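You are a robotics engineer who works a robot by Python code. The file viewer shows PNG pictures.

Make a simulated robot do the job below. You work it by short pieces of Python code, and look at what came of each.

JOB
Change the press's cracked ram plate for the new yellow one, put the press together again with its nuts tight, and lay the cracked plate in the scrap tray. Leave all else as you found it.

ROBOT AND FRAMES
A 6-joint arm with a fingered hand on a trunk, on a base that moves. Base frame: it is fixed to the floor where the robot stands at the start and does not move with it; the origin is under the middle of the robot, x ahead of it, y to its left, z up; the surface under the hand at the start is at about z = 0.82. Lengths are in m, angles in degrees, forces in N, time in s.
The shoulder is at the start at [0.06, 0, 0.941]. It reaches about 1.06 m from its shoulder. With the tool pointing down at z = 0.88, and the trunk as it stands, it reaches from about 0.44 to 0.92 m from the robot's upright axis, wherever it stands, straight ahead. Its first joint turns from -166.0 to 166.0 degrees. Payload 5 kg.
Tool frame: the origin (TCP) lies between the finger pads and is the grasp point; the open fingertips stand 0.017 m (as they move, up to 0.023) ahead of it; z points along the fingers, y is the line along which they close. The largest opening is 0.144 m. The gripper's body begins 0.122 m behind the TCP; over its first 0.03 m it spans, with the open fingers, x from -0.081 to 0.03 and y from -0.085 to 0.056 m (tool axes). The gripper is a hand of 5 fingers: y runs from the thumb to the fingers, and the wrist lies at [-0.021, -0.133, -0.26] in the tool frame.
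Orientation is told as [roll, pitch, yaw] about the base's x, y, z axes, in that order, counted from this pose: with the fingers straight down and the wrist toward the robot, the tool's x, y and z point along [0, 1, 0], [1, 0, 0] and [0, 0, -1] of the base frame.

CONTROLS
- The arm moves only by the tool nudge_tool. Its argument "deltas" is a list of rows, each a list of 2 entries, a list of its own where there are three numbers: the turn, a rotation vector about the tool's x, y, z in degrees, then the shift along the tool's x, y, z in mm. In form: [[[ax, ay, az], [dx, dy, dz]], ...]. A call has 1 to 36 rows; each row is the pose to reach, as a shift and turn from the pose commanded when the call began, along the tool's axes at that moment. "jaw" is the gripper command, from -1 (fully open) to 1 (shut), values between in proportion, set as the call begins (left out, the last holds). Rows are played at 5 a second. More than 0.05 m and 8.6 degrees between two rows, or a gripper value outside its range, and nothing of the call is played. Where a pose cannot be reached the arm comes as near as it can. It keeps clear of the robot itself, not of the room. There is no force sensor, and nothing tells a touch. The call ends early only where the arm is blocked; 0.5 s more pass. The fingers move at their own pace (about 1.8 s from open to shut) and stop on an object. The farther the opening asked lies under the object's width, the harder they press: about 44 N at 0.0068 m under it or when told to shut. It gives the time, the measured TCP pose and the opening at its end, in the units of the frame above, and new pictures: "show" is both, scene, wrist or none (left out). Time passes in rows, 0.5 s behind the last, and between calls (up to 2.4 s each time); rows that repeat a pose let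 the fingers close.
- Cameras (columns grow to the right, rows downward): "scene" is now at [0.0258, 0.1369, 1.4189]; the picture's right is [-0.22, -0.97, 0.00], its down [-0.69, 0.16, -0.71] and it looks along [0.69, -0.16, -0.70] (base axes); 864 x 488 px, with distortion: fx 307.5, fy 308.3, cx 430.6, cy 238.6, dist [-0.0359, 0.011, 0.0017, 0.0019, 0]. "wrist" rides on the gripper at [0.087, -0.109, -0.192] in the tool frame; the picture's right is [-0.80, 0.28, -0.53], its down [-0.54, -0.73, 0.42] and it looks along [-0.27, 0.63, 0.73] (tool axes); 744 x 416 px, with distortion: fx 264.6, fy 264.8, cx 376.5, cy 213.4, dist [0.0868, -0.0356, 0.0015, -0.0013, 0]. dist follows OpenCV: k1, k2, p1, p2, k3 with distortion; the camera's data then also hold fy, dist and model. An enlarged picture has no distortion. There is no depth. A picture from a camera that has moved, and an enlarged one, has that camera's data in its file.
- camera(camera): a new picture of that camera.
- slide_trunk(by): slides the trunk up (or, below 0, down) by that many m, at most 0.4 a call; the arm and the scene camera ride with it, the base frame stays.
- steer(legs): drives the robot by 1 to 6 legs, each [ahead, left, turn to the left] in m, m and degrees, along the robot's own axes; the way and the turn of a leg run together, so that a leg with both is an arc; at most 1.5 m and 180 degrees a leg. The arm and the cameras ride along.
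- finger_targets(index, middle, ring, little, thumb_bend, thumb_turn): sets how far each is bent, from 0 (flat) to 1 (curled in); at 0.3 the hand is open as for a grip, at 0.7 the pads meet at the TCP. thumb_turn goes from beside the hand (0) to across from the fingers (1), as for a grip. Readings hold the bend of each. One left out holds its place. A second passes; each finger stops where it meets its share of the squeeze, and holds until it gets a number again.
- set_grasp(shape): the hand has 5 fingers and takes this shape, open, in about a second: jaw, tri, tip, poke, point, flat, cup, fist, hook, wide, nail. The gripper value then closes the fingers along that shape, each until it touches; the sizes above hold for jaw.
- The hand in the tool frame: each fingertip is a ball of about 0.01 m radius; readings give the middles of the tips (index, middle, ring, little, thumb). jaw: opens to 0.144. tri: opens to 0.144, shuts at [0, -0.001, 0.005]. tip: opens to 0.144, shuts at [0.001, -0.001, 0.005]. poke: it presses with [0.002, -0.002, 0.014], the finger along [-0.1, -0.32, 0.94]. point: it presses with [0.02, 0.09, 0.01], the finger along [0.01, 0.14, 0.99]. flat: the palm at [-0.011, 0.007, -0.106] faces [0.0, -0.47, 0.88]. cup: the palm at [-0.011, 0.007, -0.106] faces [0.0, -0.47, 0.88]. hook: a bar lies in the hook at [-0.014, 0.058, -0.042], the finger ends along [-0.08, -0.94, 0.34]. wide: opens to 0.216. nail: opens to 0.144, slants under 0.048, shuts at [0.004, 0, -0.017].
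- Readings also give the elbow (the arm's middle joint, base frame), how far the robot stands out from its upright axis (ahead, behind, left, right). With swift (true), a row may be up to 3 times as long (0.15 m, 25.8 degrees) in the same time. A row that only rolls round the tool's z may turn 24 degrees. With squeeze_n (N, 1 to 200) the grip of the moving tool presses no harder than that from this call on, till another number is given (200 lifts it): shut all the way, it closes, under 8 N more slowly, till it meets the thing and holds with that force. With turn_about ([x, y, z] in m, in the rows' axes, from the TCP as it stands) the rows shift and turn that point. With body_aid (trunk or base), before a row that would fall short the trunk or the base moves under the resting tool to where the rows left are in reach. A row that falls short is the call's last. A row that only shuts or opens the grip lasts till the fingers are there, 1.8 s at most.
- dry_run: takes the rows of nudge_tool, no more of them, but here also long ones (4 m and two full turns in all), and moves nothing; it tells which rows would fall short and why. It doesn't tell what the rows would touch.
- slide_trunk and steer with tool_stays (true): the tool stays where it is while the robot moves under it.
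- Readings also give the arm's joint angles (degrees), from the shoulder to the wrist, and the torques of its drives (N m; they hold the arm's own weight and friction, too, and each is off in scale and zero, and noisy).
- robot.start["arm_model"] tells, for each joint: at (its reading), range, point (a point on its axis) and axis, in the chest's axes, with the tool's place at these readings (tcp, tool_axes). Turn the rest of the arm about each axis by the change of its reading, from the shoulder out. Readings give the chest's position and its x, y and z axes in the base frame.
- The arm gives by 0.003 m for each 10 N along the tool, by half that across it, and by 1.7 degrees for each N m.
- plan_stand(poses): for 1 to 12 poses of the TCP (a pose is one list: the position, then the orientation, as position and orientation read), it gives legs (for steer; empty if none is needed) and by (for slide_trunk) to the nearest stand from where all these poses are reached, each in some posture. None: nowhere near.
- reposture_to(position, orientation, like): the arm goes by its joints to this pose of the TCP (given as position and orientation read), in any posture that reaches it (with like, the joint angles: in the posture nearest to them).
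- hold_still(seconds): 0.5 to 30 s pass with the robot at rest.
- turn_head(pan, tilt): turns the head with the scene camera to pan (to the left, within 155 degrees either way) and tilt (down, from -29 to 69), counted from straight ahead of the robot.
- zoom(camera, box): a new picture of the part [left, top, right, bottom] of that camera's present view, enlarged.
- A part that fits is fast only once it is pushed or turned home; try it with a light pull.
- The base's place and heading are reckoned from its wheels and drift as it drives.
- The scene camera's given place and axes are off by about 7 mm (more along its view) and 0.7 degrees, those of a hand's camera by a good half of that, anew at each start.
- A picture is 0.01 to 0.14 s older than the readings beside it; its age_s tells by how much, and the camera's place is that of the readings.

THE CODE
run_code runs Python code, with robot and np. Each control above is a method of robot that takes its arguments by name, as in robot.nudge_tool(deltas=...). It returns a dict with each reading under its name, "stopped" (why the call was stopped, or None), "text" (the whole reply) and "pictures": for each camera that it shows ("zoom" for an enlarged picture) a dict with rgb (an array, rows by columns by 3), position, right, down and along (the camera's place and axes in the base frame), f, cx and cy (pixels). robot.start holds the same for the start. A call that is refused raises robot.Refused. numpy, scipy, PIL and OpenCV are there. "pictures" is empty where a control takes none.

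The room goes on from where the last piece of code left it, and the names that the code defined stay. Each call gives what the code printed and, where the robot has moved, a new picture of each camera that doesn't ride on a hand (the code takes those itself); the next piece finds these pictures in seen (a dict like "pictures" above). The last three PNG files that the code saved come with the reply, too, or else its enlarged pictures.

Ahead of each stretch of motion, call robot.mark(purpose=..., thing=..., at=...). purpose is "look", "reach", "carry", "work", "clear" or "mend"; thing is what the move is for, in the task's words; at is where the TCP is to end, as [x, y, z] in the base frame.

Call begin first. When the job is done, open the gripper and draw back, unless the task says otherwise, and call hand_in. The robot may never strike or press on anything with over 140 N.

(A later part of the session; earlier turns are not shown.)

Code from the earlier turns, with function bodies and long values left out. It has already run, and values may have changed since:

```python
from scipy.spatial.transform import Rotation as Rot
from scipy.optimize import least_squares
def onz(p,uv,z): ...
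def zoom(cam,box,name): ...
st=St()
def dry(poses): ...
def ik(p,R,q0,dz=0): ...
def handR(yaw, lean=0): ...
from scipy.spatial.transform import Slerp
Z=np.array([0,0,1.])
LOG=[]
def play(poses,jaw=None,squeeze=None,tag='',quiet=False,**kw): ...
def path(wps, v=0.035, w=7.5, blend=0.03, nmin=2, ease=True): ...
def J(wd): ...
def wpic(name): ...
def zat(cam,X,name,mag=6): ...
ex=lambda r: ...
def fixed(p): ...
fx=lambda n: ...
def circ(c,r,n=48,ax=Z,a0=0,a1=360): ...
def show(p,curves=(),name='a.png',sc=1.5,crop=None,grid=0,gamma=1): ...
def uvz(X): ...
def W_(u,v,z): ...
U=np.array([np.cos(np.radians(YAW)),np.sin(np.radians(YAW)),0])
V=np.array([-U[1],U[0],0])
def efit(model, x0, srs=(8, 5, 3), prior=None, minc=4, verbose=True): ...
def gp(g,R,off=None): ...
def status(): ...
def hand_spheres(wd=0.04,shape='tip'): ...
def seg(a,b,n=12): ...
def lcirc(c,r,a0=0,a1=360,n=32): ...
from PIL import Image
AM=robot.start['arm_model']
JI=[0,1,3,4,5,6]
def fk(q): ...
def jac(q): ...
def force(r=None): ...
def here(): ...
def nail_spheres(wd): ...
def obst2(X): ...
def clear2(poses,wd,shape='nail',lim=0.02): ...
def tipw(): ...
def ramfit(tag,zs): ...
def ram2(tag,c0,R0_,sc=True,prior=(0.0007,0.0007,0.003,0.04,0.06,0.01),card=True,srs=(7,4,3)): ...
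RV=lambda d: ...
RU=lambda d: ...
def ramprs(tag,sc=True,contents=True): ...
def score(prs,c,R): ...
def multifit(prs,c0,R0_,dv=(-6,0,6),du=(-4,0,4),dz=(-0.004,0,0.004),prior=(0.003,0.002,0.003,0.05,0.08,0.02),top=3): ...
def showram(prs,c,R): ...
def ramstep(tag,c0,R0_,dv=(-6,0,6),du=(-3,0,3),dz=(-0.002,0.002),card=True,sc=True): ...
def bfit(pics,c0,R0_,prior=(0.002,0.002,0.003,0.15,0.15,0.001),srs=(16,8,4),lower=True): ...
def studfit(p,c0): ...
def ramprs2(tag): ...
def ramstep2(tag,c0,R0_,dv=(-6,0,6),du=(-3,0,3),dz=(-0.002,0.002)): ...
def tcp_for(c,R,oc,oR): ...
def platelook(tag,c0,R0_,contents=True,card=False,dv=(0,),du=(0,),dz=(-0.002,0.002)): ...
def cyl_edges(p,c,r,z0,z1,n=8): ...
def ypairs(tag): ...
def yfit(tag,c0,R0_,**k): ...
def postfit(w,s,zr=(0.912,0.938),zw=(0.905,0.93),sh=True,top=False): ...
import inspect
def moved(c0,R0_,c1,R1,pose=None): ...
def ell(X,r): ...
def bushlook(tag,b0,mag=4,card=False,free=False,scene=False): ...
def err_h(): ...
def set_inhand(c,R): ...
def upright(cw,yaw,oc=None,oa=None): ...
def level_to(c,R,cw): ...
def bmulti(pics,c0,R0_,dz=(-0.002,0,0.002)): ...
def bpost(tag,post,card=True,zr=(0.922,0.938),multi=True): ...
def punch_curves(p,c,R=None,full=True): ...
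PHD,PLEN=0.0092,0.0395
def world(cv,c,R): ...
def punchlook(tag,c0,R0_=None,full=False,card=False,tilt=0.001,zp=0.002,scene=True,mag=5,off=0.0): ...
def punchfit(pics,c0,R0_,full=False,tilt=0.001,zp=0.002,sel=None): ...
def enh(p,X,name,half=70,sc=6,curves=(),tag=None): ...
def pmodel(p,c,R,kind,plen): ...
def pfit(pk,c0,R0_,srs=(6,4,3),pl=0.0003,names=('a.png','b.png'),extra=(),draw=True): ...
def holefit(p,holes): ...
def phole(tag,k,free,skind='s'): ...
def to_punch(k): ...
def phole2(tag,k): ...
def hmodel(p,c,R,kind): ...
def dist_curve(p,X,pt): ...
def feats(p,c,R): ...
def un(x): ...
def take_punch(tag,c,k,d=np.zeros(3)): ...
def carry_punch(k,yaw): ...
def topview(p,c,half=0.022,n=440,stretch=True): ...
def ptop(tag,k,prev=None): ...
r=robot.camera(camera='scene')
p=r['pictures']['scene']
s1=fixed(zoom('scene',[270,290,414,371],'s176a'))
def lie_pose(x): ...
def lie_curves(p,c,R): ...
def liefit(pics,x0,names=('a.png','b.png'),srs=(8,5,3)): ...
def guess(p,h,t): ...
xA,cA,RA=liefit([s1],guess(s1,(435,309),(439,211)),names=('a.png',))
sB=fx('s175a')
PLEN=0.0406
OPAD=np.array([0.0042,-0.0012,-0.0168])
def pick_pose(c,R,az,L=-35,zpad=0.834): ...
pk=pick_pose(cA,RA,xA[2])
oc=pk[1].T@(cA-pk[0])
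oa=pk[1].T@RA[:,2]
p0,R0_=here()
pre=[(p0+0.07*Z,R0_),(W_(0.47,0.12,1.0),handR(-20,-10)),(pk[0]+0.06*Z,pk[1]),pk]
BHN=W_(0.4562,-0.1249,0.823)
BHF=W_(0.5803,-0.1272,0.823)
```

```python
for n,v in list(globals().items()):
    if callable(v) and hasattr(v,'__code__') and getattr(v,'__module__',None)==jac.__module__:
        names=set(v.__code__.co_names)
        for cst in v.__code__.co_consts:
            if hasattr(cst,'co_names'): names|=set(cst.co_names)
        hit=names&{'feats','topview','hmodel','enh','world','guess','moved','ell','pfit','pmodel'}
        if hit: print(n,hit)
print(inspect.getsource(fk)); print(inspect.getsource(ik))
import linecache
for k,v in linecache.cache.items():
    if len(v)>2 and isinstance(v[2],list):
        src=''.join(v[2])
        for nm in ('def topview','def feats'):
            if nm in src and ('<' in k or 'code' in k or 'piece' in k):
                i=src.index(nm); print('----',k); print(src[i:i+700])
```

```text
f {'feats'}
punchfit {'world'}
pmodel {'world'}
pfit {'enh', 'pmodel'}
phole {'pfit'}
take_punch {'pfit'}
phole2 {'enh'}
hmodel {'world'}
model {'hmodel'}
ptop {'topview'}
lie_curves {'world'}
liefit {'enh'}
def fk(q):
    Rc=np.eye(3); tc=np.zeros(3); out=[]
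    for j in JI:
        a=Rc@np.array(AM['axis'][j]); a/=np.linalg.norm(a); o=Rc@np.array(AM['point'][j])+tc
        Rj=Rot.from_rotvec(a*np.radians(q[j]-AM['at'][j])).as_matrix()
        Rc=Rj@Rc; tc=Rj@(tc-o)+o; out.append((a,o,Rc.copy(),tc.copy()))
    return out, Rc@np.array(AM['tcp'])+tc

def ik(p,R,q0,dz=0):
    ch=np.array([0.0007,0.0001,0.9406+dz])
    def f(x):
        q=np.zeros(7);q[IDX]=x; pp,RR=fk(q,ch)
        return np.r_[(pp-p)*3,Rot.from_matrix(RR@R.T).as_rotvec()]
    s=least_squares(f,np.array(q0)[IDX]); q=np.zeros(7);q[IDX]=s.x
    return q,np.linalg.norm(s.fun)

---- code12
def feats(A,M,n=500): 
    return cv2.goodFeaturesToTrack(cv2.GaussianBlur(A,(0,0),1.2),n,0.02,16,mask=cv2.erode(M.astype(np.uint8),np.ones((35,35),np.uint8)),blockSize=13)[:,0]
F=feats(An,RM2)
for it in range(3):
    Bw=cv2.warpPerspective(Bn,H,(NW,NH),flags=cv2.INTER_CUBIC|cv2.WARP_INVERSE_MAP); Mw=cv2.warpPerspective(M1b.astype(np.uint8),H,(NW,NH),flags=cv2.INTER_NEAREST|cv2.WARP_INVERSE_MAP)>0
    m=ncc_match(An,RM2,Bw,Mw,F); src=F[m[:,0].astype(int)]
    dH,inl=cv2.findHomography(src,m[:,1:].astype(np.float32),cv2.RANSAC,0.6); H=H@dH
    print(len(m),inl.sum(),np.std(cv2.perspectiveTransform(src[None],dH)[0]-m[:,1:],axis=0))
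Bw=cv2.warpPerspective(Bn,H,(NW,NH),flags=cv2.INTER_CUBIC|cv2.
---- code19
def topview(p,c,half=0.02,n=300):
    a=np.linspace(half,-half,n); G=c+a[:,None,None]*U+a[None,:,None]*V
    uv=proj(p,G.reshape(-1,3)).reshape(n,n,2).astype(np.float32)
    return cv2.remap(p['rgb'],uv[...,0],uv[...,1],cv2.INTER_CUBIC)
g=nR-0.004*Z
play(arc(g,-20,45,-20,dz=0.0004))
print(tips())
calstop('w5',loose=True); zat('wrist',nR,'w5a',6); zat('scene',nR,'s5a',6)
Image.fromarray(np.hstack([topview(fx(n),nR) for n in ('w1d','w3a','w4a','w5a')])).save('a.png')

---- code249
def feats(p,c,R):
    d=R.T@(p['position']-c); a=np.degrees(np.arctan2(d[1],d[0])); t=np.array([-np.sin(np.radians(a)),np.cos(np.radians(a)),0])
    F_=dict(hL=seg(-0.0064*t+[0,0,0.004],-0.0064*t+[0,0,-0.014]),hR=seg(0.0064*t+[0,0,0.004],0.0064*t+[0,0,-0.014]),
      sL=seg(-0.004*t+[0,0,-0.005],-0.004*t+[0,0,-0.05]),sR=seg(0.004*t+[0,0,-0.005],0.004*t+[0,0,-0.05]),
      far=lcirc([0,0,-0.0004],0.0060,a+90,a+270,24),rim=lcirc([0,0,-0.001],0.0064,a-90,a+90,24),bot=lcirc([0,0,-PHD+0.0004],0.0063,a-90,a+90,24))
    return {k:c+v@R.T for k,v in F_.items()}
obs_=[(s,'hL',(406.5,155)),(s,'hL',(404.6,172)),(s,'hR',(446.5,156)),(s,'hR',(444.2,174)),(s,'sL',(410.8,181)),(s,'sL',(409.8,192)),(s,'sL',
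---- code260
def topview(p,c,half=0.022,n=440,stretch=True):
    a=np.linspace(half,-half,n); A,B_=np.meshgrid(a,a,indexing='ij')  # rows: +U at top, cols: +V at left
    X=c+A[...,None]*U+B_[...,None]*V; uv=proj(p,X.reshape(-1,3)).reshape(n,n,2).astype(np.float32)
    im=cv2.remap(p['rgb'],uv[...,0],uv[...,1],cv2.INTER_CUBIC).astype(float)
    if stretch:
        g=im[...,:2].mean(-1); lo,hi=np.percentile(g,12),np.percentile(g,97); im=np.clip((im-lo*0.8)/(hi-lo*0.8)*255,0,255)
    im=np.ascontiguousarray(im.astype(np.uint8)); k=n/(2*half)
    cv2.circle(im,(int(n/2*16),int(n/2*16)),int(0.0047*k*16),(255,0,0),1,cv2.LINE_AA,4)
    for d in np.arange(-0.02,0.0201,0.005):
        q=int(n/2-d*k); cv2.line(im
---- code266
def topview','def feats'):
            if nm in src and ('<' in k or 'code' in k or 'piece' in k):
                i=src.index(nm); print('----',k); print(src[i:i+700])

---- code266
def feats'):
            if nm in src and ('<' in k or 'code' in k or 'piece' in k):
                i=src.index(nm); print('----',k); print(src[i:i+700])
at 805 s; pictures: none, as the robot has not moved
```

```python
CH=np.array([0.0001,0.0002,0.9399]); TAX=np.array(AM['tool_axes']).T
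def fk2(q,dz=0):
    F_,t=fk(q); return t+CH+[0,0,dz],F_[-1][2]@TAX,F_
def ik2(p,R,q0,dz=0):
    def f_(x):
        q=np.zeros(7); q[JI]=x; pp_,RR,_=fk2(q,dz); return np.r_[(pp_-p)*3,Rot.from_matrix(RR@R.T).as_rotvec()]
    s_=least_squares(f_,np.array(q0,float)[JI]); q=np.zeros(7); q[JI]=s_.x; return q,np.linalg.norm(s_.fun)
def arm_spheres(q):
    F_,_=fk(q); pts=[F_[1][1],F_[2][1],F_[3][1],F_[4][1],F_[5][1]]; pts=[x+CH for x in pts]; S_=[];r_=[]
    for a,b,r in ((0,1,0.07),(1,2,0.06),(2,3,0.05),(3,4,0.045)):
        for t in np.linspace(0,1,8): S_.append(pts[a]+(pts[b]-pts[a])*t); r_.append(r)
    return np.array(S_),np.array(r_)
def sight(X,S_,r_,cam=None):
    cam=np.array(st.scam['position']) if cam is None else cam; d=X-cam; L_=np.linalg.norm(d); d/=L_
    t=np.clip((S_-cam)@d,0,L_); return float((np.linalg.norm(S_-(cam+t[:,None]*d),axis=1)-r_).min())
def follow(poses,q0=None):
    q=np.array(st.r['joint angles'] if q0 is None else q0,float); out=[]
    for p,R in poses: q,e=ik2(p,R,q); out.append((q,e))
    return out
def rate(pose,q,X,wd=0.01,shape='nail'):
    S_,r_=arm_spheres(q); cl={n:round(float((d-r_).min())*1000) for n,d in obst2(S_).items() if (d-r_).min()<0.05}
    Sh,rh=nail_spheres(wd) if shape=='nail' else hand_spheres(wd,shape); Sh=pose[0]+Sh@pose[1].T
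    return 'q',q[JI].round(0).tolist(),'arm',cl,'sight arm %.0f hand %.0f'%(sight(X,S_,r_)*1000,sight(X,Sh,rh)*1000),clear2([pose],wd,shape)
print(fk2(np.array(st.r['joint angles']))[0],st.mp)
pp1=path(pre,v=0.035,w=8); fo=follow(pp1); qpk=fo[-1][0]; print(len(pp1),max(e for _,e in fo)); print('pick',*rate(pk,qpk,cA,0.022))
def interp(a,b,n=12):
    sl=Slerp([0,1],Rot.from_matrix(np.array([a[1],b[1]]))); return [(a[0]+(b[0]-a[0])*t,sl(t).as_matrix()) for t in np.linspace(0,1,n)]
for H_ in (BHN,BHF):
  for yaw in (-80,-73,-65,-30,0,17,45,75,107):
    su=upright(H_+PLEN*Z,yaw,oc,oa); m1=(W_(0.47,0.0,1.0),handR((yaw-92)/2,10))
    fo2=follow(interp(pk,m1)+interp(m1,su),qpk); print(uvz(H_)[0].round(2),yaw,'%.3f'%fo2[-1][1],*rate(su,fo2[-1][0],H_+0.025*Z))
```

```text
[0.4896 0.2409 0.9329] [0.4903 0.2426 0.9325]
25 3.4501238108696985e-07
pick q [-69.0, 8.0, 127.0, -68.0, 96.0, 164.0] arm {} sight arm -55 hand -15 {'table': (4, 0)}
0.46 -80 0.000 q [-17.0, 33.0, 89.0, -87.0, 139.0, 30.0] arm {} sight arm -37 hand 18 {}
0.46 -73 0.000 q [-19.0, 31.0, 92.0, -86.0, 133.0, 32.0] arm {} sight arm -41 hand 17 {}
0.46 -65 0.000 q [-22.0, 28.0, 97.0, -85.0, 126.0, 34.0] arm {'studR': 37, 'postR': 48} sight arm -45 hand 15 {}
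0.46 -30 0.000 q [-31.0, 13.0, 118.0, -86.0, 98.0, 40.0] arm {'stack': 40, 'studR': 7, 'postR': 24, 'bushR': 37} sight arm -25 hand 6 {'stack': (-28, 0), 'studR': (0, 0), 'postR': (3, 0), 'punch': (-20, 0), 'bushR': (2, 0)}
0.46 0 0.000 q [-35.0, -3.0, 138.0, -94.0, 74.0, 44.0] arm {} sight arm -45 hand -0 {}
0.46 17 0.000 q [-32.0, -13.0, 148.0, -100.0, 57.0, 45.0] arm {} sight arm -17 hand -0 {}
0.46 45 0.000 q [-14.0, -30.0, 160.0, -129.0, 17.0, 64.0] arm {} sight arm -12 hand -25 {}
0.46 75 0.000 q [18.0, -25.0, 157.0, 79.0, 46.0, -195.0] arm {} sight arm 46 hand -15 {}
0.46 107 0.000 q [30.0, -5.0, 140.0, 42.0, 83.0, -219.0] arm {} sight arm 57 hand -12 {}
0.58 -80 0.013 q [-17.0, 54.0, 53.0, -127.0, 180.0, -16.0] arm {} sight arm -49 hand 19 {}
0.58 -73 0.000 q [-19.0, 52.0, 57.0, -108.0, 157.0, 3.0] arm {} sight arm -46 hand 18 {}
0.58 -65 0.000 q [-21.0, 48.0, 64.0, -99.0, 142.0, 13.0] arm {'card': 43} sight arm -46 hand 17 {}
0.58 -30 0.000 q [-28.0, 30.0, 93.0, -89.0, 101.0, 30.0] arm {'studR': 44} sight arm -48 hand 8 {}
0.58 0 0.000 q [-30.0, 14.0, 117.0, -94.0, 71.0, 39.0] arm {'stack': 37, 'studR': -8, 'postR': 13, 'punch': 47, 'bushR': 29} sight arm -38 hand -2 {'stack': (-28, 0), 'studR': (-15, 0), 'postR': (-2, 0), 'punch': (-20, 0), 'bushR': (2, 0)}
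0.58 17 0.000 q [-27.0, 6.0, 128.0, -101.0, 53.0, 45.0] arm {'stack': 43, 'studR': 20, 'postR': 34, 'bushR': 45} sight arm -39 hand -4 {'stack': (18, 0), 'studR': (9, 0)}
0.58 45 0.000 q [-15.0, -6.0, 140.0, -141.0, 22.0, 75.0] arm {} sight arm -34 hand -41 {}
0.58 75 0.000 q [6.0, -5.0, 140.0, -65.0, -36.0, -2.0] arm {} sight arm 30 hand -6 {}
0.58 107 0.000 q [18.0, 9.0, 124.0, 52.0, 74.0, -210.0] arm {} sight arm 75 hand -11 {}
at 805 s; pictures: none, as the robot has not moved
```

```python
def pick_pose(c,R,az,L=-40,zpad=0.834,al=0.0042):
    Rh=handR(np.degrees(az)+17-90,L)
    # level the two pads (the thumb's rides about 2.5 mm farther back)
    dv=Rh@np.array([0.002,0.030,0.0025]); tilt=np.arctan2(dv[2],np.linalg.norm(dv[:2])); d=np.cos(az)*U+np.sin(az)*V
    for sg in (1,-1):
        R2=ex(sg*tilt*d)@Rh
        if abs((R2@np.array([0.002,0.030,0.0025]))[2])<abs(dv[2])*0.5: break
    g=c-al*R[:,2]; g[2]=zpad
    return gp(g,R2,OPAD)
pk=pick_pose(cA,RA,xA[2]); print((pk[1]@np.array([0.002,0.030,0.0025]))*1000)
oc=pk[1].T@(cA-pk[0]); oa=pk[1].T@RA[:,2]; print(oc,oa)
p0,R0_=here()
hov=(pk[0]+0.022*Z,pk[1])
poses=path([(p0+0.055*Z,R0_),(W_(0.475,0.115,0.99),handR(5,-6)),(W_(0.43,0.125,0.93),handR(-62,-27)),(pk[0]+0.045*Z,pk[1]),hov],v=0.03,w=8,blend=0.02)
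fo=follow(poses+[pk]); print(len(poses),clear2(poses,0.024),dry(poses+[pk])[:200])
for (q,e),ps in list(zip(fo,poses+[pk]))[::4]+[(fo[-1],pk)]: print((uvz(ps[0])*1000).round(0),*rate(ps,q,cA,0.024))
su=upright(BHN+PLEN*Z,-76,oc,oa); m1=(W_(0.44,0.0,0.97),handR(-84,5))
fo2=follow(interp(pk,m1)+interp(m1,su),fo[-1][0]); print(*rate(su,fo2[-1][0],BHN+0.025*Z)); print(np.array([q[JI] for q,_ in fo2[::3]]).round(0))
```

```text
[  1.8077 -30.1161  -0.0034]
[-0.0034 -0.0013 -0.0142] [-0.7143  0.0016 -0.6998]
24 {'table': (20, 23), 'studR': (14, 0)} every row is in reach
fingertips at the last pose, as now bent (base frame): [[0.359, 0.23, 0.833], [0.313, 0.246, 0.862], [0.288, 0.252, 0.855], [0.271, 0.254, 0.853], [0.358, 0.248, 0.834]]
[542.  87. 943.] q [-15.0, -10.0, 120.0, 28.0, 50.0, -77.0] arm {} sight arm 84 hand 121 {'studR': (14, 0)}
[519.  96. 988.] q [-22.0, -18.0, 121.0, 9.0, 46.0, -39.0] arm {} sight arm 77 hand 128 {}
[478. 114. 989.] q [-38.0, -24.0, 125.0, -34.0, 54.0, 29.0] arm {} sight arm 47 hand 100 {}
[456. 119. 964.] q [-53.0, -26.0, 132.0, -62.0, 68.0, 81.0] arm {} sight arm -5 hand 35 {}
[435. 124. 937.] q [-64.0, -19.0, 132.0, -73.0, 88.0, 118.0] arm {} sight arm -39 hand 2 {}
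[423. 121. 883.] q [-71.0, -1.0, 129.0, -76.0, 102.0, 152.0] arm {} sight arm -41 hand -7 {}
[420. 120. 818.] q [-71.0, 10.0, 128.0, -72.0, 98.0, 170.0] arm {} sight arm -48 hand -13 {'table': (-2, 0)}
[420. 120. 818.] q [-71.0, 10.0, 128.0, -72.0, 98.0, 170.0] arm {} sight arm -48 hand -13 {'table': (-2, 0)}
q [-19.0, 28.0, 94.0, -81.0, 129.0, 39.0] arm {} sight arm -36 hand 17 {}
[[-71.  10. 128. -72.  98. 170.]
 [-62.   1. 127. -69. 100. 146.]
 [-52.  -4. 121. -68. 106. 121.]
 [-43.  -4. 113. -69. 115.  95.]
 [-37.  -2. 106. -72. 123.  78.]
 [-30.   5. 104. -72. 123.  67.]
 [-25.  13. 101. -74. 125.  56.]
 [-21.  22.  97. -78. 127.  46.]]
at 805 s; pictures: scene
```

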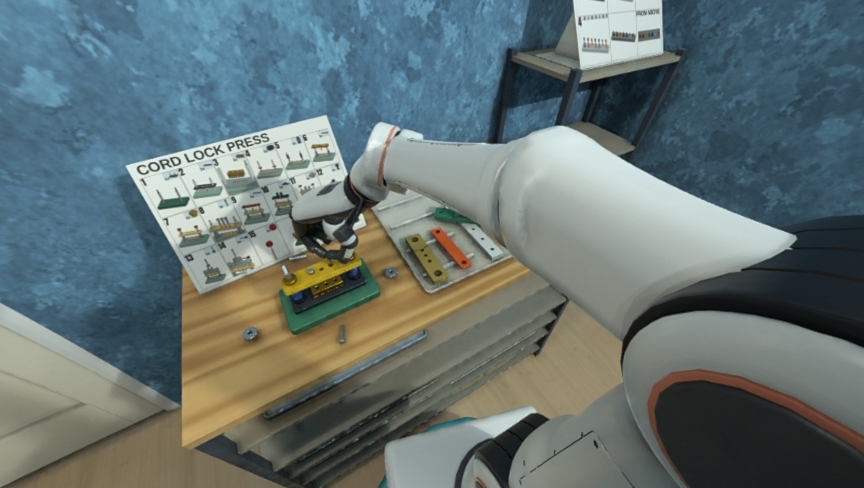

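```python
pk=pick_pose(cA,RA,xA[2]+np.radians(2),L=-37)
p0,R0_=here()
hov=(pk[0]+0.016*Z,pk[1])
poses=path([(p0+0.055*Z,R0_),(W_(0.475,0.115,0.99),handR(5,-6)),(W_(0.43,0.125,0.93),handR(-62,-26)),(pk[0]+0.04*Z,pk[1]),hov],v=0.03,w=8,blend=0.02)
fo=follow(poses+[pk]); print(len(poses),clear2(poses,0.024),fo[-1][0].round(0))
robot.mark(purpose='mend',thing='punch that fell in front of the press',at=list(map(float,pk[0])))
play(poses,jaw=J(0.026),squeeze=5,quiet=True); print(status(),force(),st.r['joint angles'])
st.tp,st.tR=st.mp.copy(),st.mR.copy(); t_=np.array(tipw()); print(t_.tolist(),t_.mean(0))
w=fixed(zat('wrist',cA-0.015*RA[:,2],'w177a',4))
x_,c,R=liefit([w],xA,names=('a.png',),srs=(16,8,4))
print('target pad mid',(uvz(c-0.0042*R[:,2])*1000).round(1))
wpic('w177') if False else None
p=robot.camera(camera='wrist')['pictures']['wrist']; Image.fromarray(p['rgb']).save('b.png')
```

```text
24 {'table': (18, 23), 'studR': (14, 0)} [-70.   9.   0. 128. -71.  97. 166.]
t 810 err [-0.3  0.   0.3] w 0.0250 tips [[3.0, 22.5, -16.7], [2.8, -24.4, -17.5]] F uvz [-1.3 -1.3 -0.9] M [-0.2  -0.1   0.08] [-70.4, 6.8, 0.0, 128.1, -71.5, 98.7, 163.1]
[[405.4, 101.5, 850.2], [418.9, 146.4, 849.4]] [412.15 123.95 849.8 ]
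fit: n 56 med|res| 0.27
 lying: top [408.3 125.2 827.1] az -19.4 tip [446.5 111.8 824. ]
target pad mid [412.3 123.8 826.8]
at 810 s; pictures: scene, w177a.png, a.png, b.png
```

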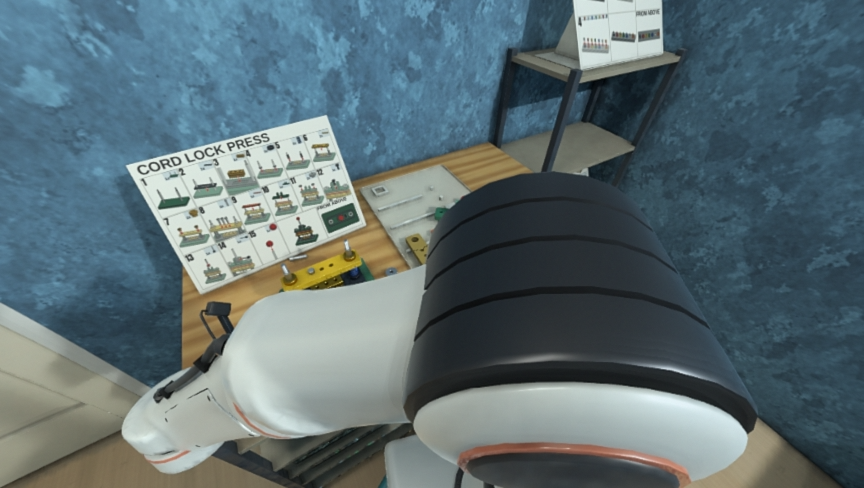

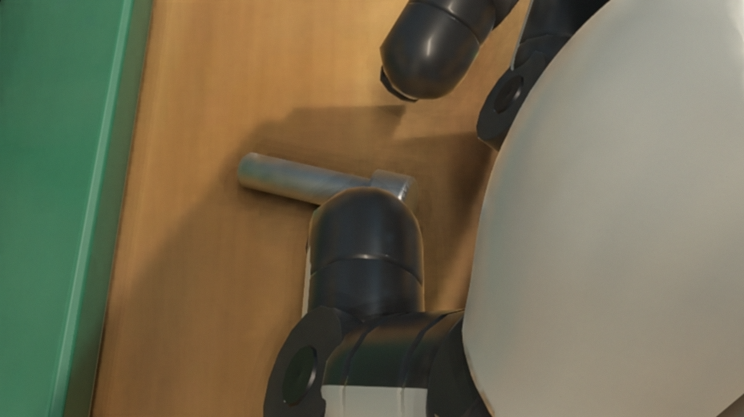

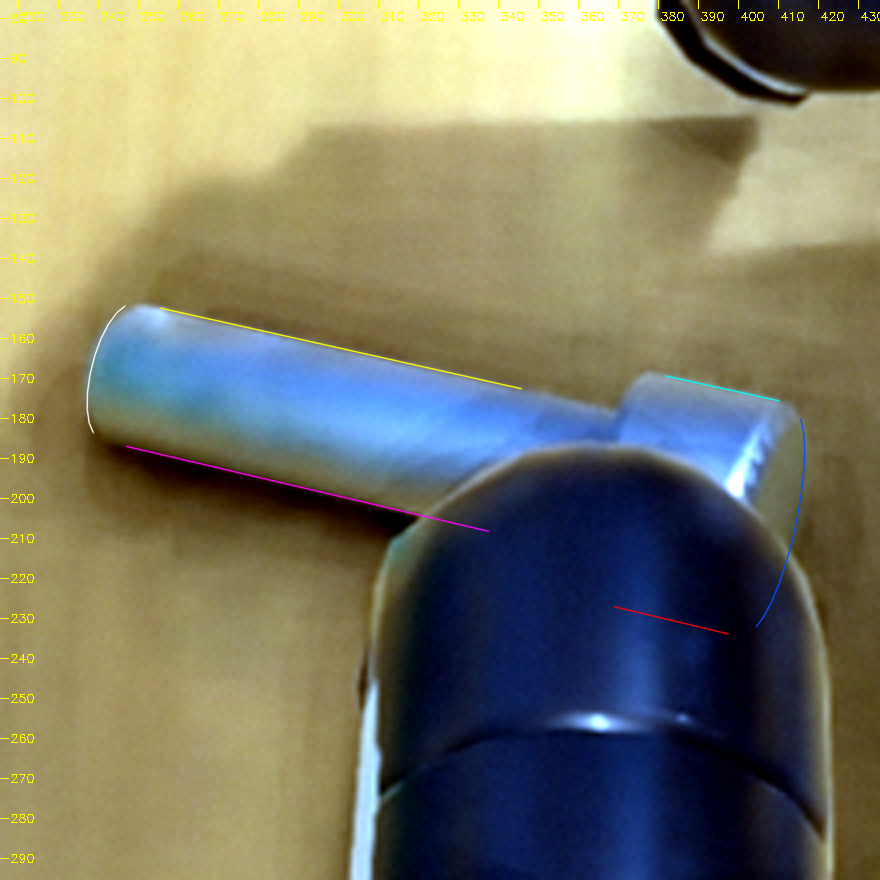

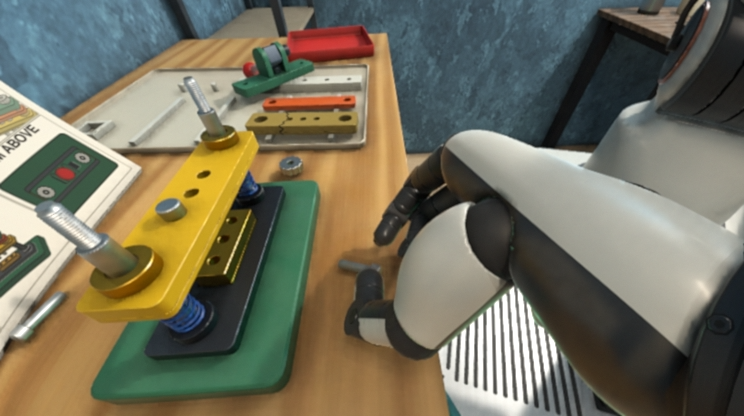

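```python
dA=np.cos(xA[2])*U+np.sin(xA[2])*V
p0,R0_=here(); p1=p0-0.0007*dA
play([(p1-dz*Z,R0_) for dz in (0.003,0.008,0.0125,0.0153,0.0167)],quiet=True); print(status(),force(),st.r['joint angles'])
st.tp,st.tR=st.mp.copy(),st.mR.copy(); t_=np.array(tipw()); print(t_.tolist(),t_.mean(0))
w=fixed(zat('wrist',cA-0.012*RA[:,2],'w178a',5))
x_,c,R=liefit([w],x_,names=('a.png',),srs=(10,6,4))
print('target pad mid',(uvz(c-0.0035*R[:,2])*1000).round(1))
```

```text
t 812 err [-1.5  0.2  0.7] w 0.0250 tips [[3.0, 22.5, -16.7], [2.8, -24.4, -17.5]] F uvz [-0.8 -2.2 -0.6] M [-0.14 -0.05  0.14] [-70.7, 8.7, 0.0, 128.6, -70.8, 96.5, 165.9]
[[403.6, 102.3, 833.9], [417.2, 147.2, 833.1]] [410.4  124.75 833.5 ]
fit: n 65 med|res| 0.28
 lying: top [408.9 125.9 827.1] az -19.2 tip [447.1 112.6 824. ]
target pad mid [412.2 124.7 826.8]
at 812 s; pictures: scene, w178a.png, a.png
```

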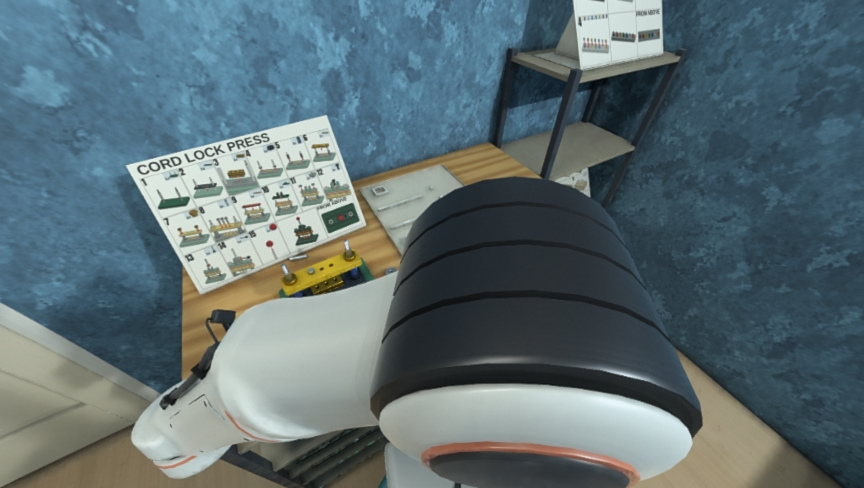

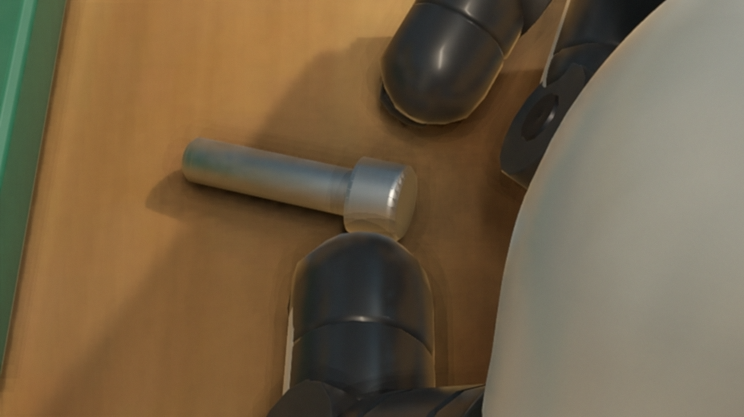

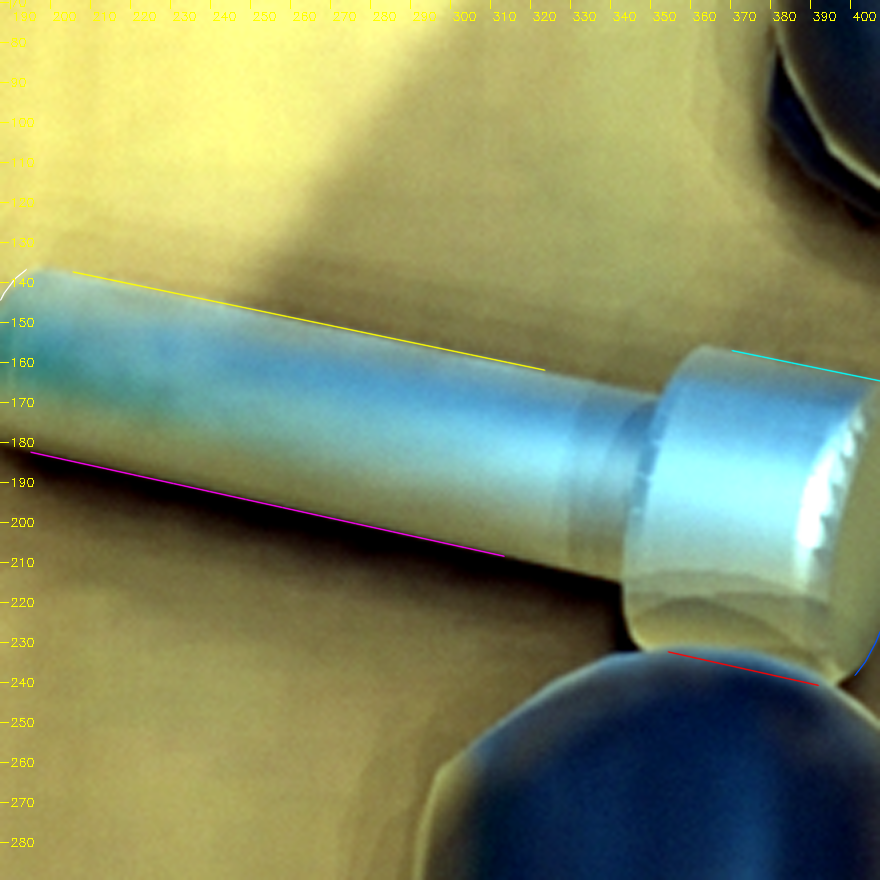

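```python
cA,RA,xA=c,R,x_
p0,R0_=here(); p1=p0+0.0012*dA-0.0006*Z
play([(p1,R0_),(p1,R0_)],jaw=1,squeeze=5,quiet=True); print(status(),force(),st.r['joint angles'])
st.tp,st.tR=st.mp.copy(),st.mR.copy(); t_=np.array(tipw()); print(t_.tolist(),t_.mean(0))
w=fixed(zat('wrist',cA-0.012*RA[:,2],'w179a',5))
x_,c,R=liefit([w],x_,names=('a.png',),srs=(10,6,4))
print('target pad mid',(uvz(c-0.0046*R[:,2])*1000).round(1))
```

```text
t 813 err [-2.4  1.3 -0.2] w 0.0099 tips [[5.1, 14.5, -15.3], [2.9, -17.1, -17.9]] F uvz [-1.  -1.2 -1.3] M [-0.24 -0.12  0.04] [-70.6, 8.9, 0.0, 128.5, -70.8, 96.4, 165.9]
[[409.0, 110.0, 832.3], [415.4, 141.2, 832.2]] [412.2  125.6  832.25]
fit: n 59 med|res| 0.27
 lying: top [409.7 125.8 827.1] az -18.4 tip [448.1 113.1 824. ]
target pad mid [414.  124.4 826.8]
at 813 s; pictures: scene, w179a.png, a.png
```

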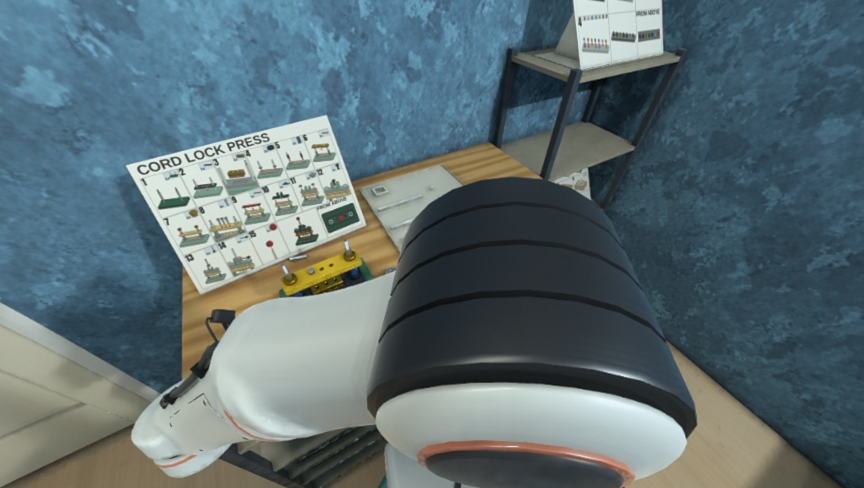

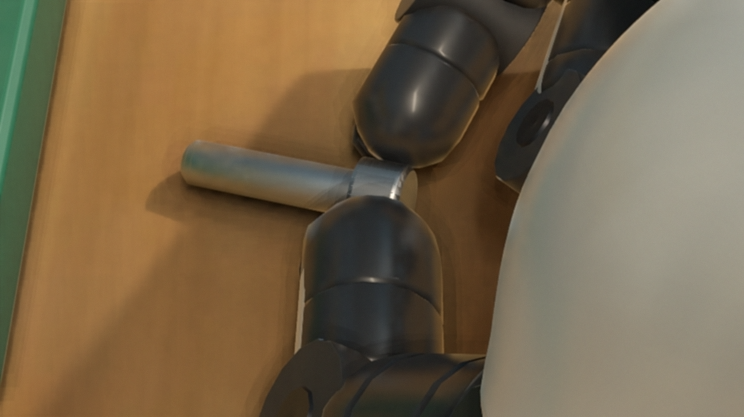

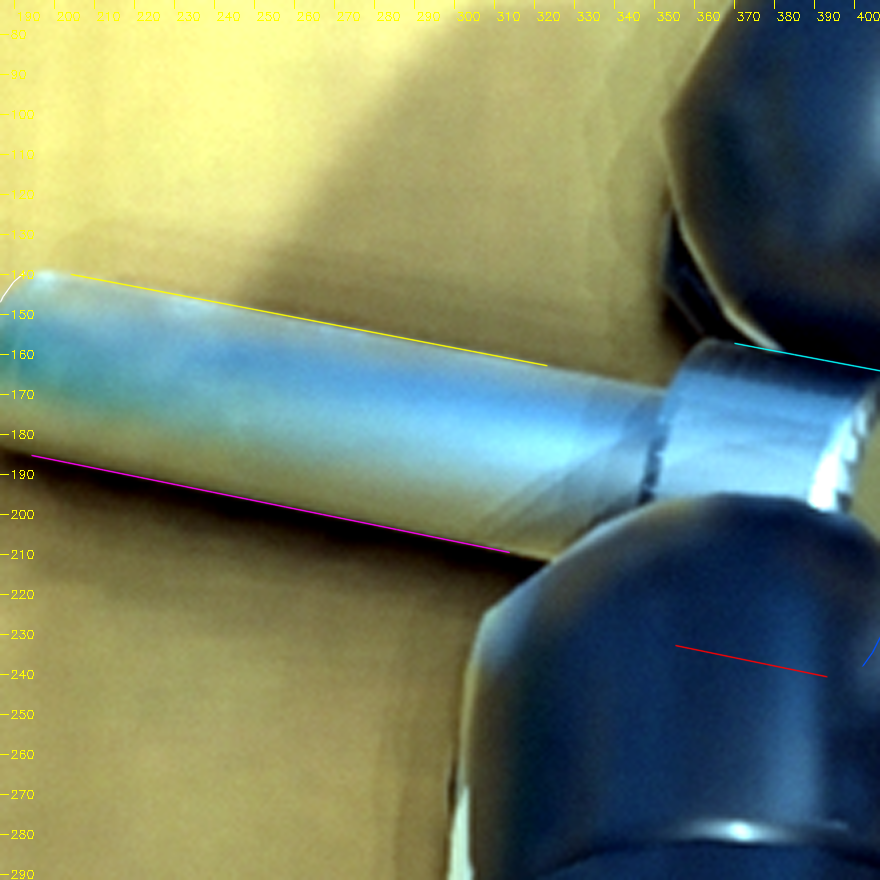

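```python
set_inhand(c,R); oc0,oa0=st.oc.copy(),st.oa.copy(); print(oc0,oa0)
p0,R0_=here()
robot.mark(purpose='mend',thing='fallen punch, to be stood upright in the cracked plate',at=list(map(float,upright(BHN+PLEN*Z,-76)[0])))
play([(p0+dz*Z,R0_) for dz in (0.001,0.003,0.007,0.014,0.022,0.03)],quiet=True); print(status(),force())
def inhand_lie(tag,oc,oa,srs=(14,8,4),yw=0.03):
    st.tp,st.tR=st.mp.copy(),st.mR.copy()
    c0=st.tp+st.tR@oc; a0=st.tR@oa; X_,Y_,Z_=st.tR.T
    w=fixed(zat('wrist',c0-0.018*a0,'w'+tag+'a',4.5)); b=np.cross(Y_,a0); b/=np.linalg.norm(b); R0_=np.c_[b,np.cross(a0,b),a0]
    def un(x): return c0+st.tR@x[:3],ex(x[3]*Y_+x[4]*b)@R0_
    def cvs(c,R):
        d=R.T@(w['position']-c); a=np.degrees(np.arctan2(d[1],d[0])); t=np.array([-np.sin(np.radians(a)),np.cos(np.radians(a)),0])
        sg=1 if (R@t)@Y_>0 else -1
        o=[seg(sg*0.0064*t+[0,0,-0.0015],sg*0.0064*t+[0,0,-PHD+0.001],6),seg(sg*0.004*t+[0,0,-PHD-0.003],sg*0.004*t+[0,0,-PLEN+0.002],16),seg(-sg*0.004*t+[0,0,-PHD-0.012],-sg*0.004*t+[0,0,-PLEN+0.002],12),lcirc([0,0,-PLEN+0.0004],0.0039,a-70,a+70,10),lcirc([0,0,-0.0006],0.0061,a+180-sg*70,a+180-sg*10,8)]
        return world(o,c,R)
    x=efit(lambda x:[(w,cv) for cv in cvs(*un(x))],np.zeros(5),srs=srs,prior=np.array([0.0007,0.0004,0.0007,0.1,yw]),minc=2); c,R=un(x)
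    enh(w,c-0.02*R[:,2],'a.png',half=130,sc=3.4,curves=cvs(c,R)); set_inhand(c,R); print(x.round(4),st.oc,st.oa,'world axis',uvz(R[:,2]))
    return c,R
c,R=inhand_lie('180',oc0,oa0)
```

```text
[-0.0011 -0.0009 -0.014 ] [-0.7513 -0.0113 -0.6598]
t 814 err [-1.3 -0.4 -0.8] w 0.0064 tips [[5.1, 11.8, -15.4], [3.0, -14.6, -17.9]] F uvz [-0.3 -2.6 -3. ] M [-0.08 -0.1   0.14]
fit: n 56 med|res| 0.27
[-0.0001 -0.0001  0.0013 -0.1226 -0.0055] [-0.0012 -0.001  -0.0127] [-0.665  -0.0058 -0.7468] world axis [-0.9306  0.3081  0.1977]
at 814 s; pictures: scene, w180a.png, a.png
```

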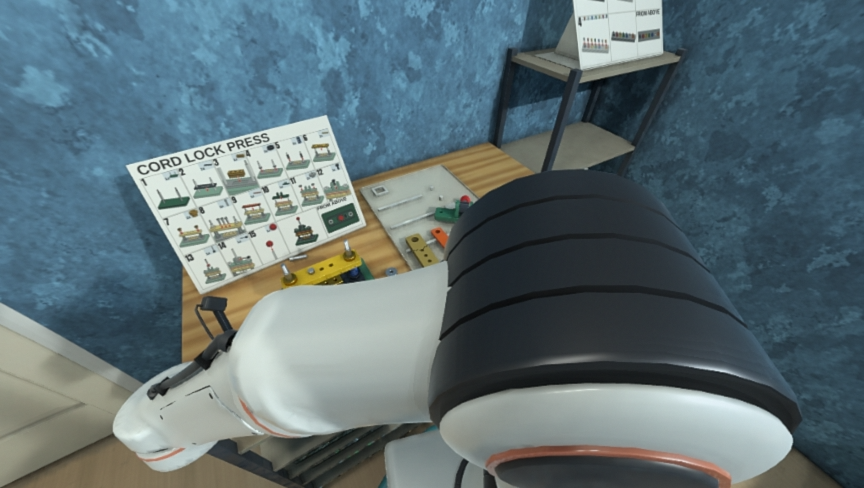

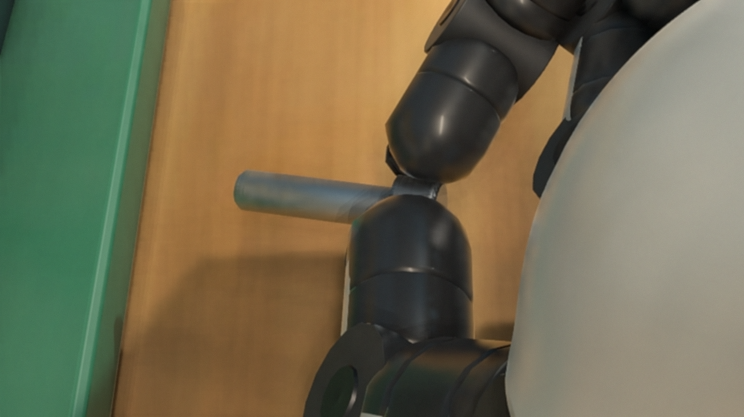

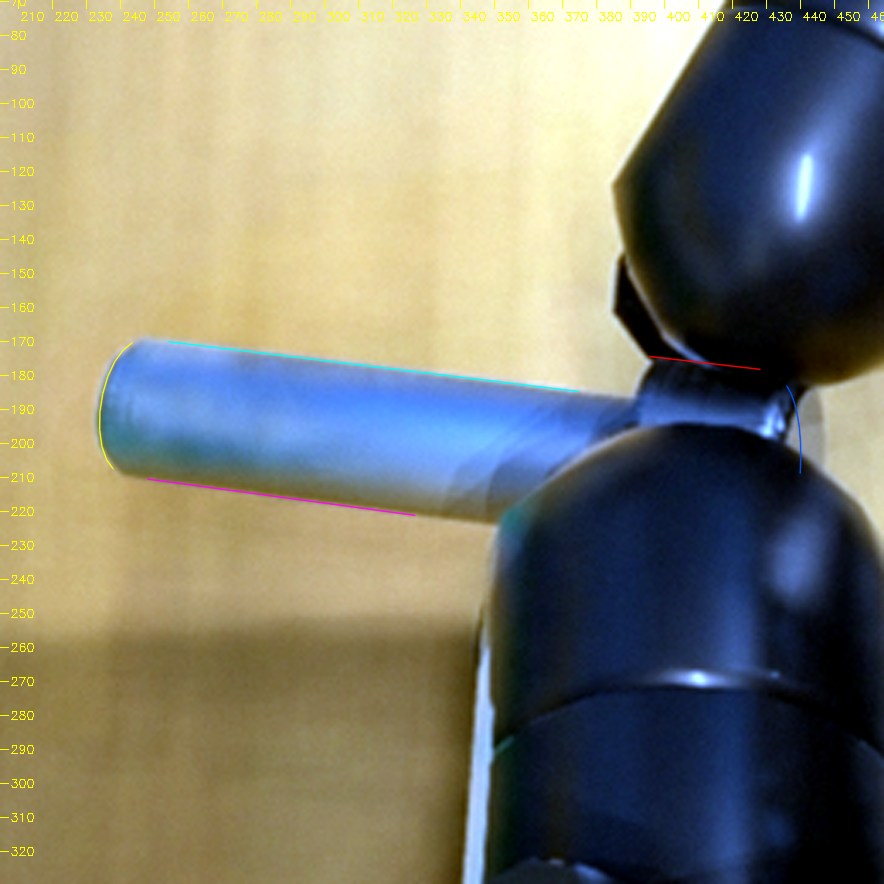

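```python
def wcurves(w,c,R,Y_,plen):
    d=R.T@(w['position']-c); a=np.degrees(np.arctan2(d[1],d[0])); t=np.array([-np.sin(np.radians(a)),np.cos(np.radians(a)),0])
    sg=1 if (R@t)@Y_>0 else -1
    o=[seg(sg*0.004*t+[0,0,-PHD-0.003],sg*0.004*t+[0,0,-plen+0.002],16),seg(-sg*0.004*t+[0,0,-PHD-0.012],-sg*0.004*t+[0,0,-plen+0.002],12),lcirc([0,0,-plen+0.0004],0.0039,a-70,a+70,10),lcirc([0,0,-0.0003],0.0058,a+180-sg*50,a+180-sg*12,8)]
    return world(o,c,R)
def wfit(w,tcp,oc,oa,plen,pri,name,fixang=False,srs=(3,2)):
    tp,tR=tcp; c0=tp+tR@oc; a0=tR@oa; Y_=tR[:,1]; b=np.cross(Y_,a0); b/=np.linalg.norm(b); R0_=np.c_[b,np.cross(a0,b),a0]
    def un(x): return c0+tR@x[:3],ex(x[3]*Y_+x[4]*b)@R0_,plen+x[5]
    def md(x): c,R,l=un(x); return [(w,cv) for cv in wcurves(w,c,R,Y_,l)]
    x=efit(md,np.zeros(6),srs=srs,prior=np.array(pri),minc=1.5); c,R,l=un(x)
    enh(w,c-0.02*R[:,2],name,half=135,sc=3.4,curves=wcurves(w,c,R,Y_,l)); o1,a1=tR.T@(c-tp),tR.T@R[:,2]; print('oc',o1,'oa',a1,'len',l)
    return o1,a1,l
w79=fx('w179a'); w80=fx('w180a')
o79,a79,l79=wfit(w79,w79['tcp'],oc0,oa0,PLEN,[0.0003]*3+[0.002,0.002,0.002],'b.png')
for dy in (0,0.06,0.12):
    a_=st.oa+np.array([0,dy,0]); a_/=np.linalg.norm(a_)
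    # keep the picture's slope: turn about the line of sight's normal
    v=st.tR.T@(c-w80['position']); v/=np.linalg.norm(v); n=np.cross(v,st.oa); n/=np.linalg.norm(n); a_-=n*(n@a_); a_/=np.linalg.norm(a_)
    o80,a80,l80=wfit(w80,w80['tcp'],st.oc+0.0013*st.oa,a_,l79,[0.0005]*3+[0.1,0.1,0.00003],'a.png',srs=(5,3,2))
```

```text
fit: n 52 med|res| 0.19
oc [-0.001  -0.0009 -0.0139] oa [-0.7514 -0.0116 -0.6598] len 0.04053568076652375
fit: n 50 med|res| 0.22
oc [-0.0024 -0.0011 -0.0137] oa [-0.7178  0.0344 -0.6954] len 0.04053782893304953
fit: n 52 med|res| 0.29
oc [-0.0025 -0.001  -0.0138] oa [-0.7243  0.0402 -0.6883] len 0.04053887139331305
fit: n 52 med|res| 0.27
oc [-0.0025 -0.001  -0.0138] oa [-0.7259  0.0409 -0.6866] len 0.04053881522287849
at 814 s; pictures: b.png, a.png
```

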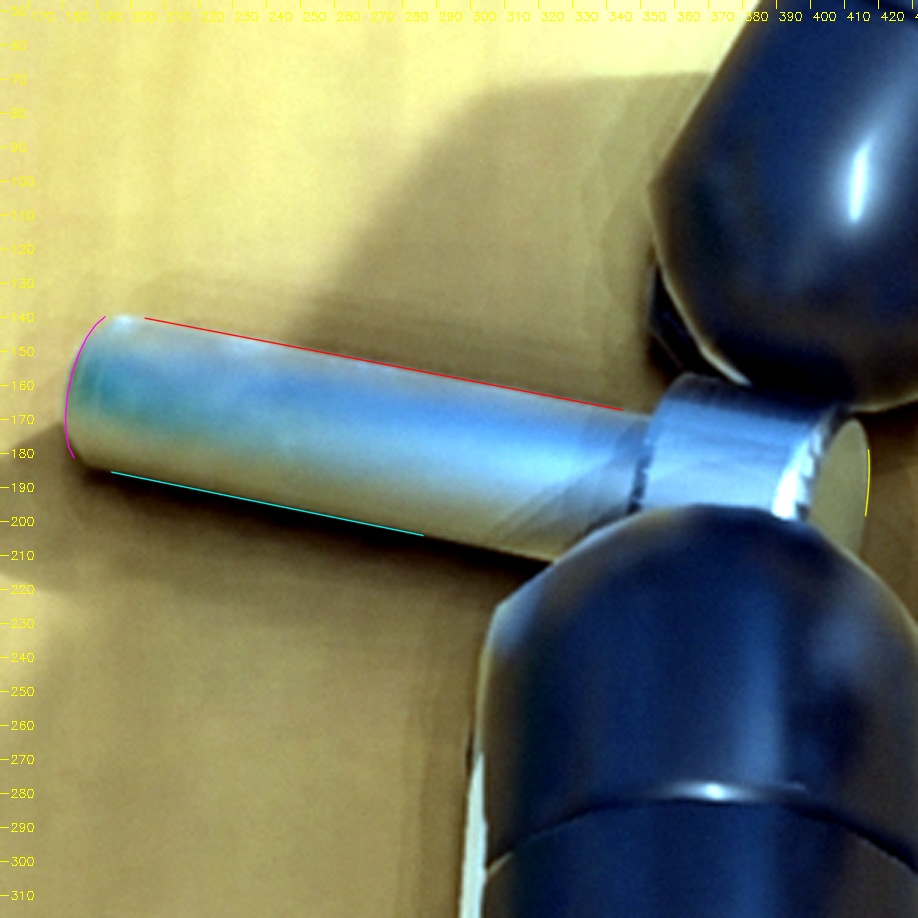

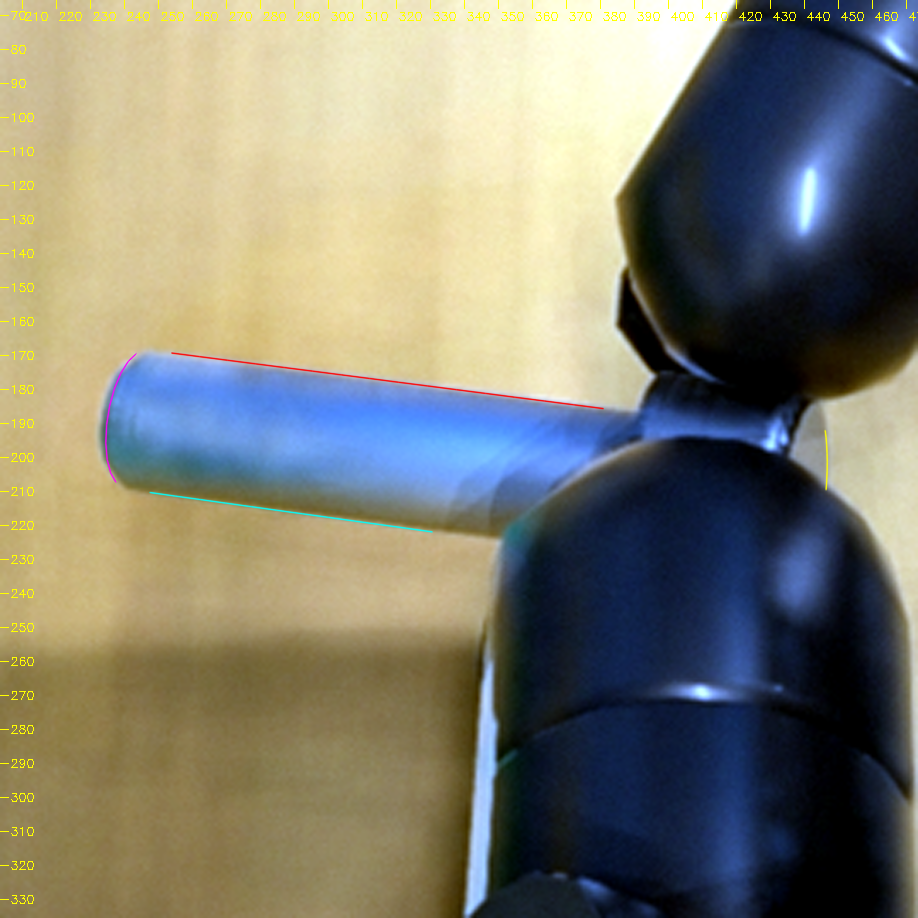

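```python
PLEN=0.0405
st.oc=np.array([-0.0026,-0.001,-0.0139]); st.oa=np.array([-0.738,0.053,-0.673]); st.oa/=np.linalg.norm(st.oa)
# the cracked plate may have moved a little: measure its big hole in the last clear picture
so=fx('s170a'); 
def bighole(p,c0):
    x=efit(lambda x:[(p,circ(c0+x[0]*U+x[1]*V,0.0096))],np.zeros(2),srs=(10,5,3),minc=3); return c0+x[0]*U+x[1]*V
hN=bighole(so,W_(0.4562,-0.1249,0.845)); print(uvz(hN))
BHN=np.r_[hN[:2],0.823]
su=upright(BHN+(PLEN+0.028)*Z,-76)
def rolled(t,pos):
    sl=Slerp([0,1],Rot.from_matrix(np.array([st.R,su[1]]))); R_=sl(t).as_matrix(); return (pos-R_@st.oc,R_)
poses=path([rolled(0.12,W_(0.42,0.11,0.905)),rolled(0.55,W_(0.43,-0.02,0.95)),(su[0]+0.035*Z,su[1]),su],v=0.026,w=6.5,blend=0.025)
fo=follow(poses); print(len(poses),clear2(poses,0.008,lim=0.04),dry(poses)[:100])
for (q,e),ps in list(zip(fo,poses))[::3]+[(fo[-1],poses[-1])]: print((uvz(ps[0]+ps[1]@st.oc)*1000).round(0),*rate(ps,q,ps[0]+ps[1]@(st.oc-0.02*st.oa),0.008))
```

```text
fit: n 48 med|res| 0.22
[ 0.4546 -0.1238  0.845 ]
17 {} every row is in reach
fingertips at the last pose, as now bent (base frame): [[0.479, 0.003, 0.888],
[412. 122. 865.] q [-69.0, 4.0, 126.0, -72.0, 102.0, 157.0] arm {} sight arm -44 hand -12 {}
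[422.  86. 914.] q [-59.0, -2.0, 121.0, -71.0, 109.0, 127.0] arm {} sight arm -40 hand -11 {}
[427.  18. 938.] q [-44.0, -2.0, 115.0, -71.0, 116.0, 95.0] arm {} sight arm -19 hand -10 {}
[436. -43. 945.] q [-32.0, 6.0, 106.0, -77.0, 126.0, 66.0] arm {} sight arm -6 hand 11 {}
[448. -96. 933.] q [-23.0, 18.0, 96.0, -87.0, 136.0, 39.0] arm {} sight arm -18 hand 16 {}
[ 455. -124.  900.] q [-20.0, 27.0, 92.0, -91.0, 139.0, 30.0] arm {} sight arm -41 hand 17 {}
[ 455. -124.  892.] q [-20.0, 27.0, 93.0, -89.0, 137.0, 32.0] arm {} sight arm -42 hand 17 {}
at 814 s; pictures: scene
```

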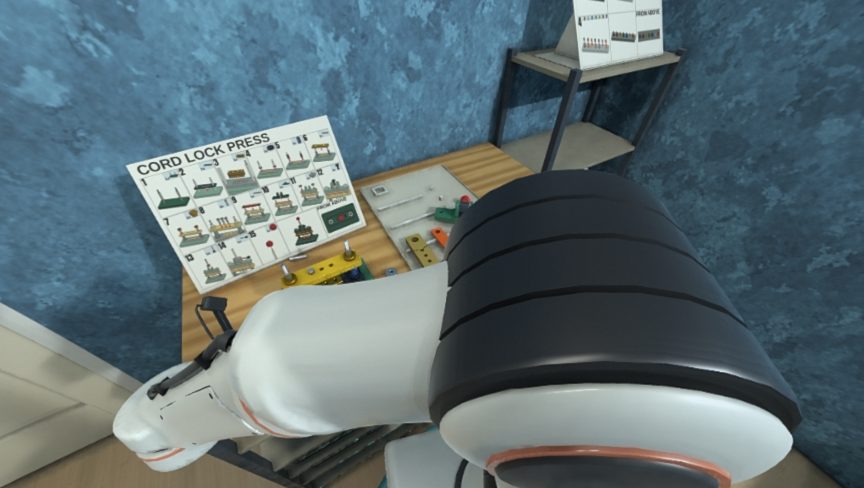

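```python
play(poses,quiet=True); print(status(),force(),st.r['joint angles'])
st.tp,st.tR=st.mp.copy(),st.mR.copy()
c0=st.tp+st.tR@st.oc; a0=st.tR@st.oa; print('pred top',uvz(c0),'axis',uvz(a0))
w=fixed(zat('wrist',c0-0.028*Z,'w181a',3.6))
o1,a1,_=wfit(w,w['tcp'],st.oc,st.oa,PLEN,[0.0005]*3+[0.03,0.03,0.00003],'a.png',srs=(8,5,3,2))
c=st.tp+st.tR@o1; a=st.tR@a1; print('top',uvz(c),'axis',uvz(a),'tip',uvz(c-PLEN*a))
h=W_(0.4554,-0.1243,0.845)
show(w,[circ(h,0.0096),circ(h-0.0095*Z,0.0069),seg(c,c-PLEN*a),seg(h,h+0.05*Z)],'b.png',sc=1.6,gamma=0.7)
```

```text
t 819 err [-0.6 -1.2 -0.7] w 0.0040 tips [[5.0, 11.6, -14.9], [3.0, -14.6, -17.9]] F uvz [-2.4 -0.1 -2.6] M [-0.08  0.17 -0.08] [-19.9, 27.2, 0.0, 93.3, -89.1, 136.9, 32.4]
pred top [ 0.4538 -0.1248  0.8908] axis [0.0029 0.0027 1.    ]
fit: n 52 med|res| 0.24
oc [-0.0027 -0.0031 -0.014 ] oa [-0.7496  0.025  -0.6614] len 0.04050182702532327
top [ 0.4539 -0.1227  0.8908] axis [-0.0125  0.0313  0.9994] tip [ 0.4544 -0.124   0.8503]
at 819 s; pictures: scene, w181a.png, a.png, b.png
```

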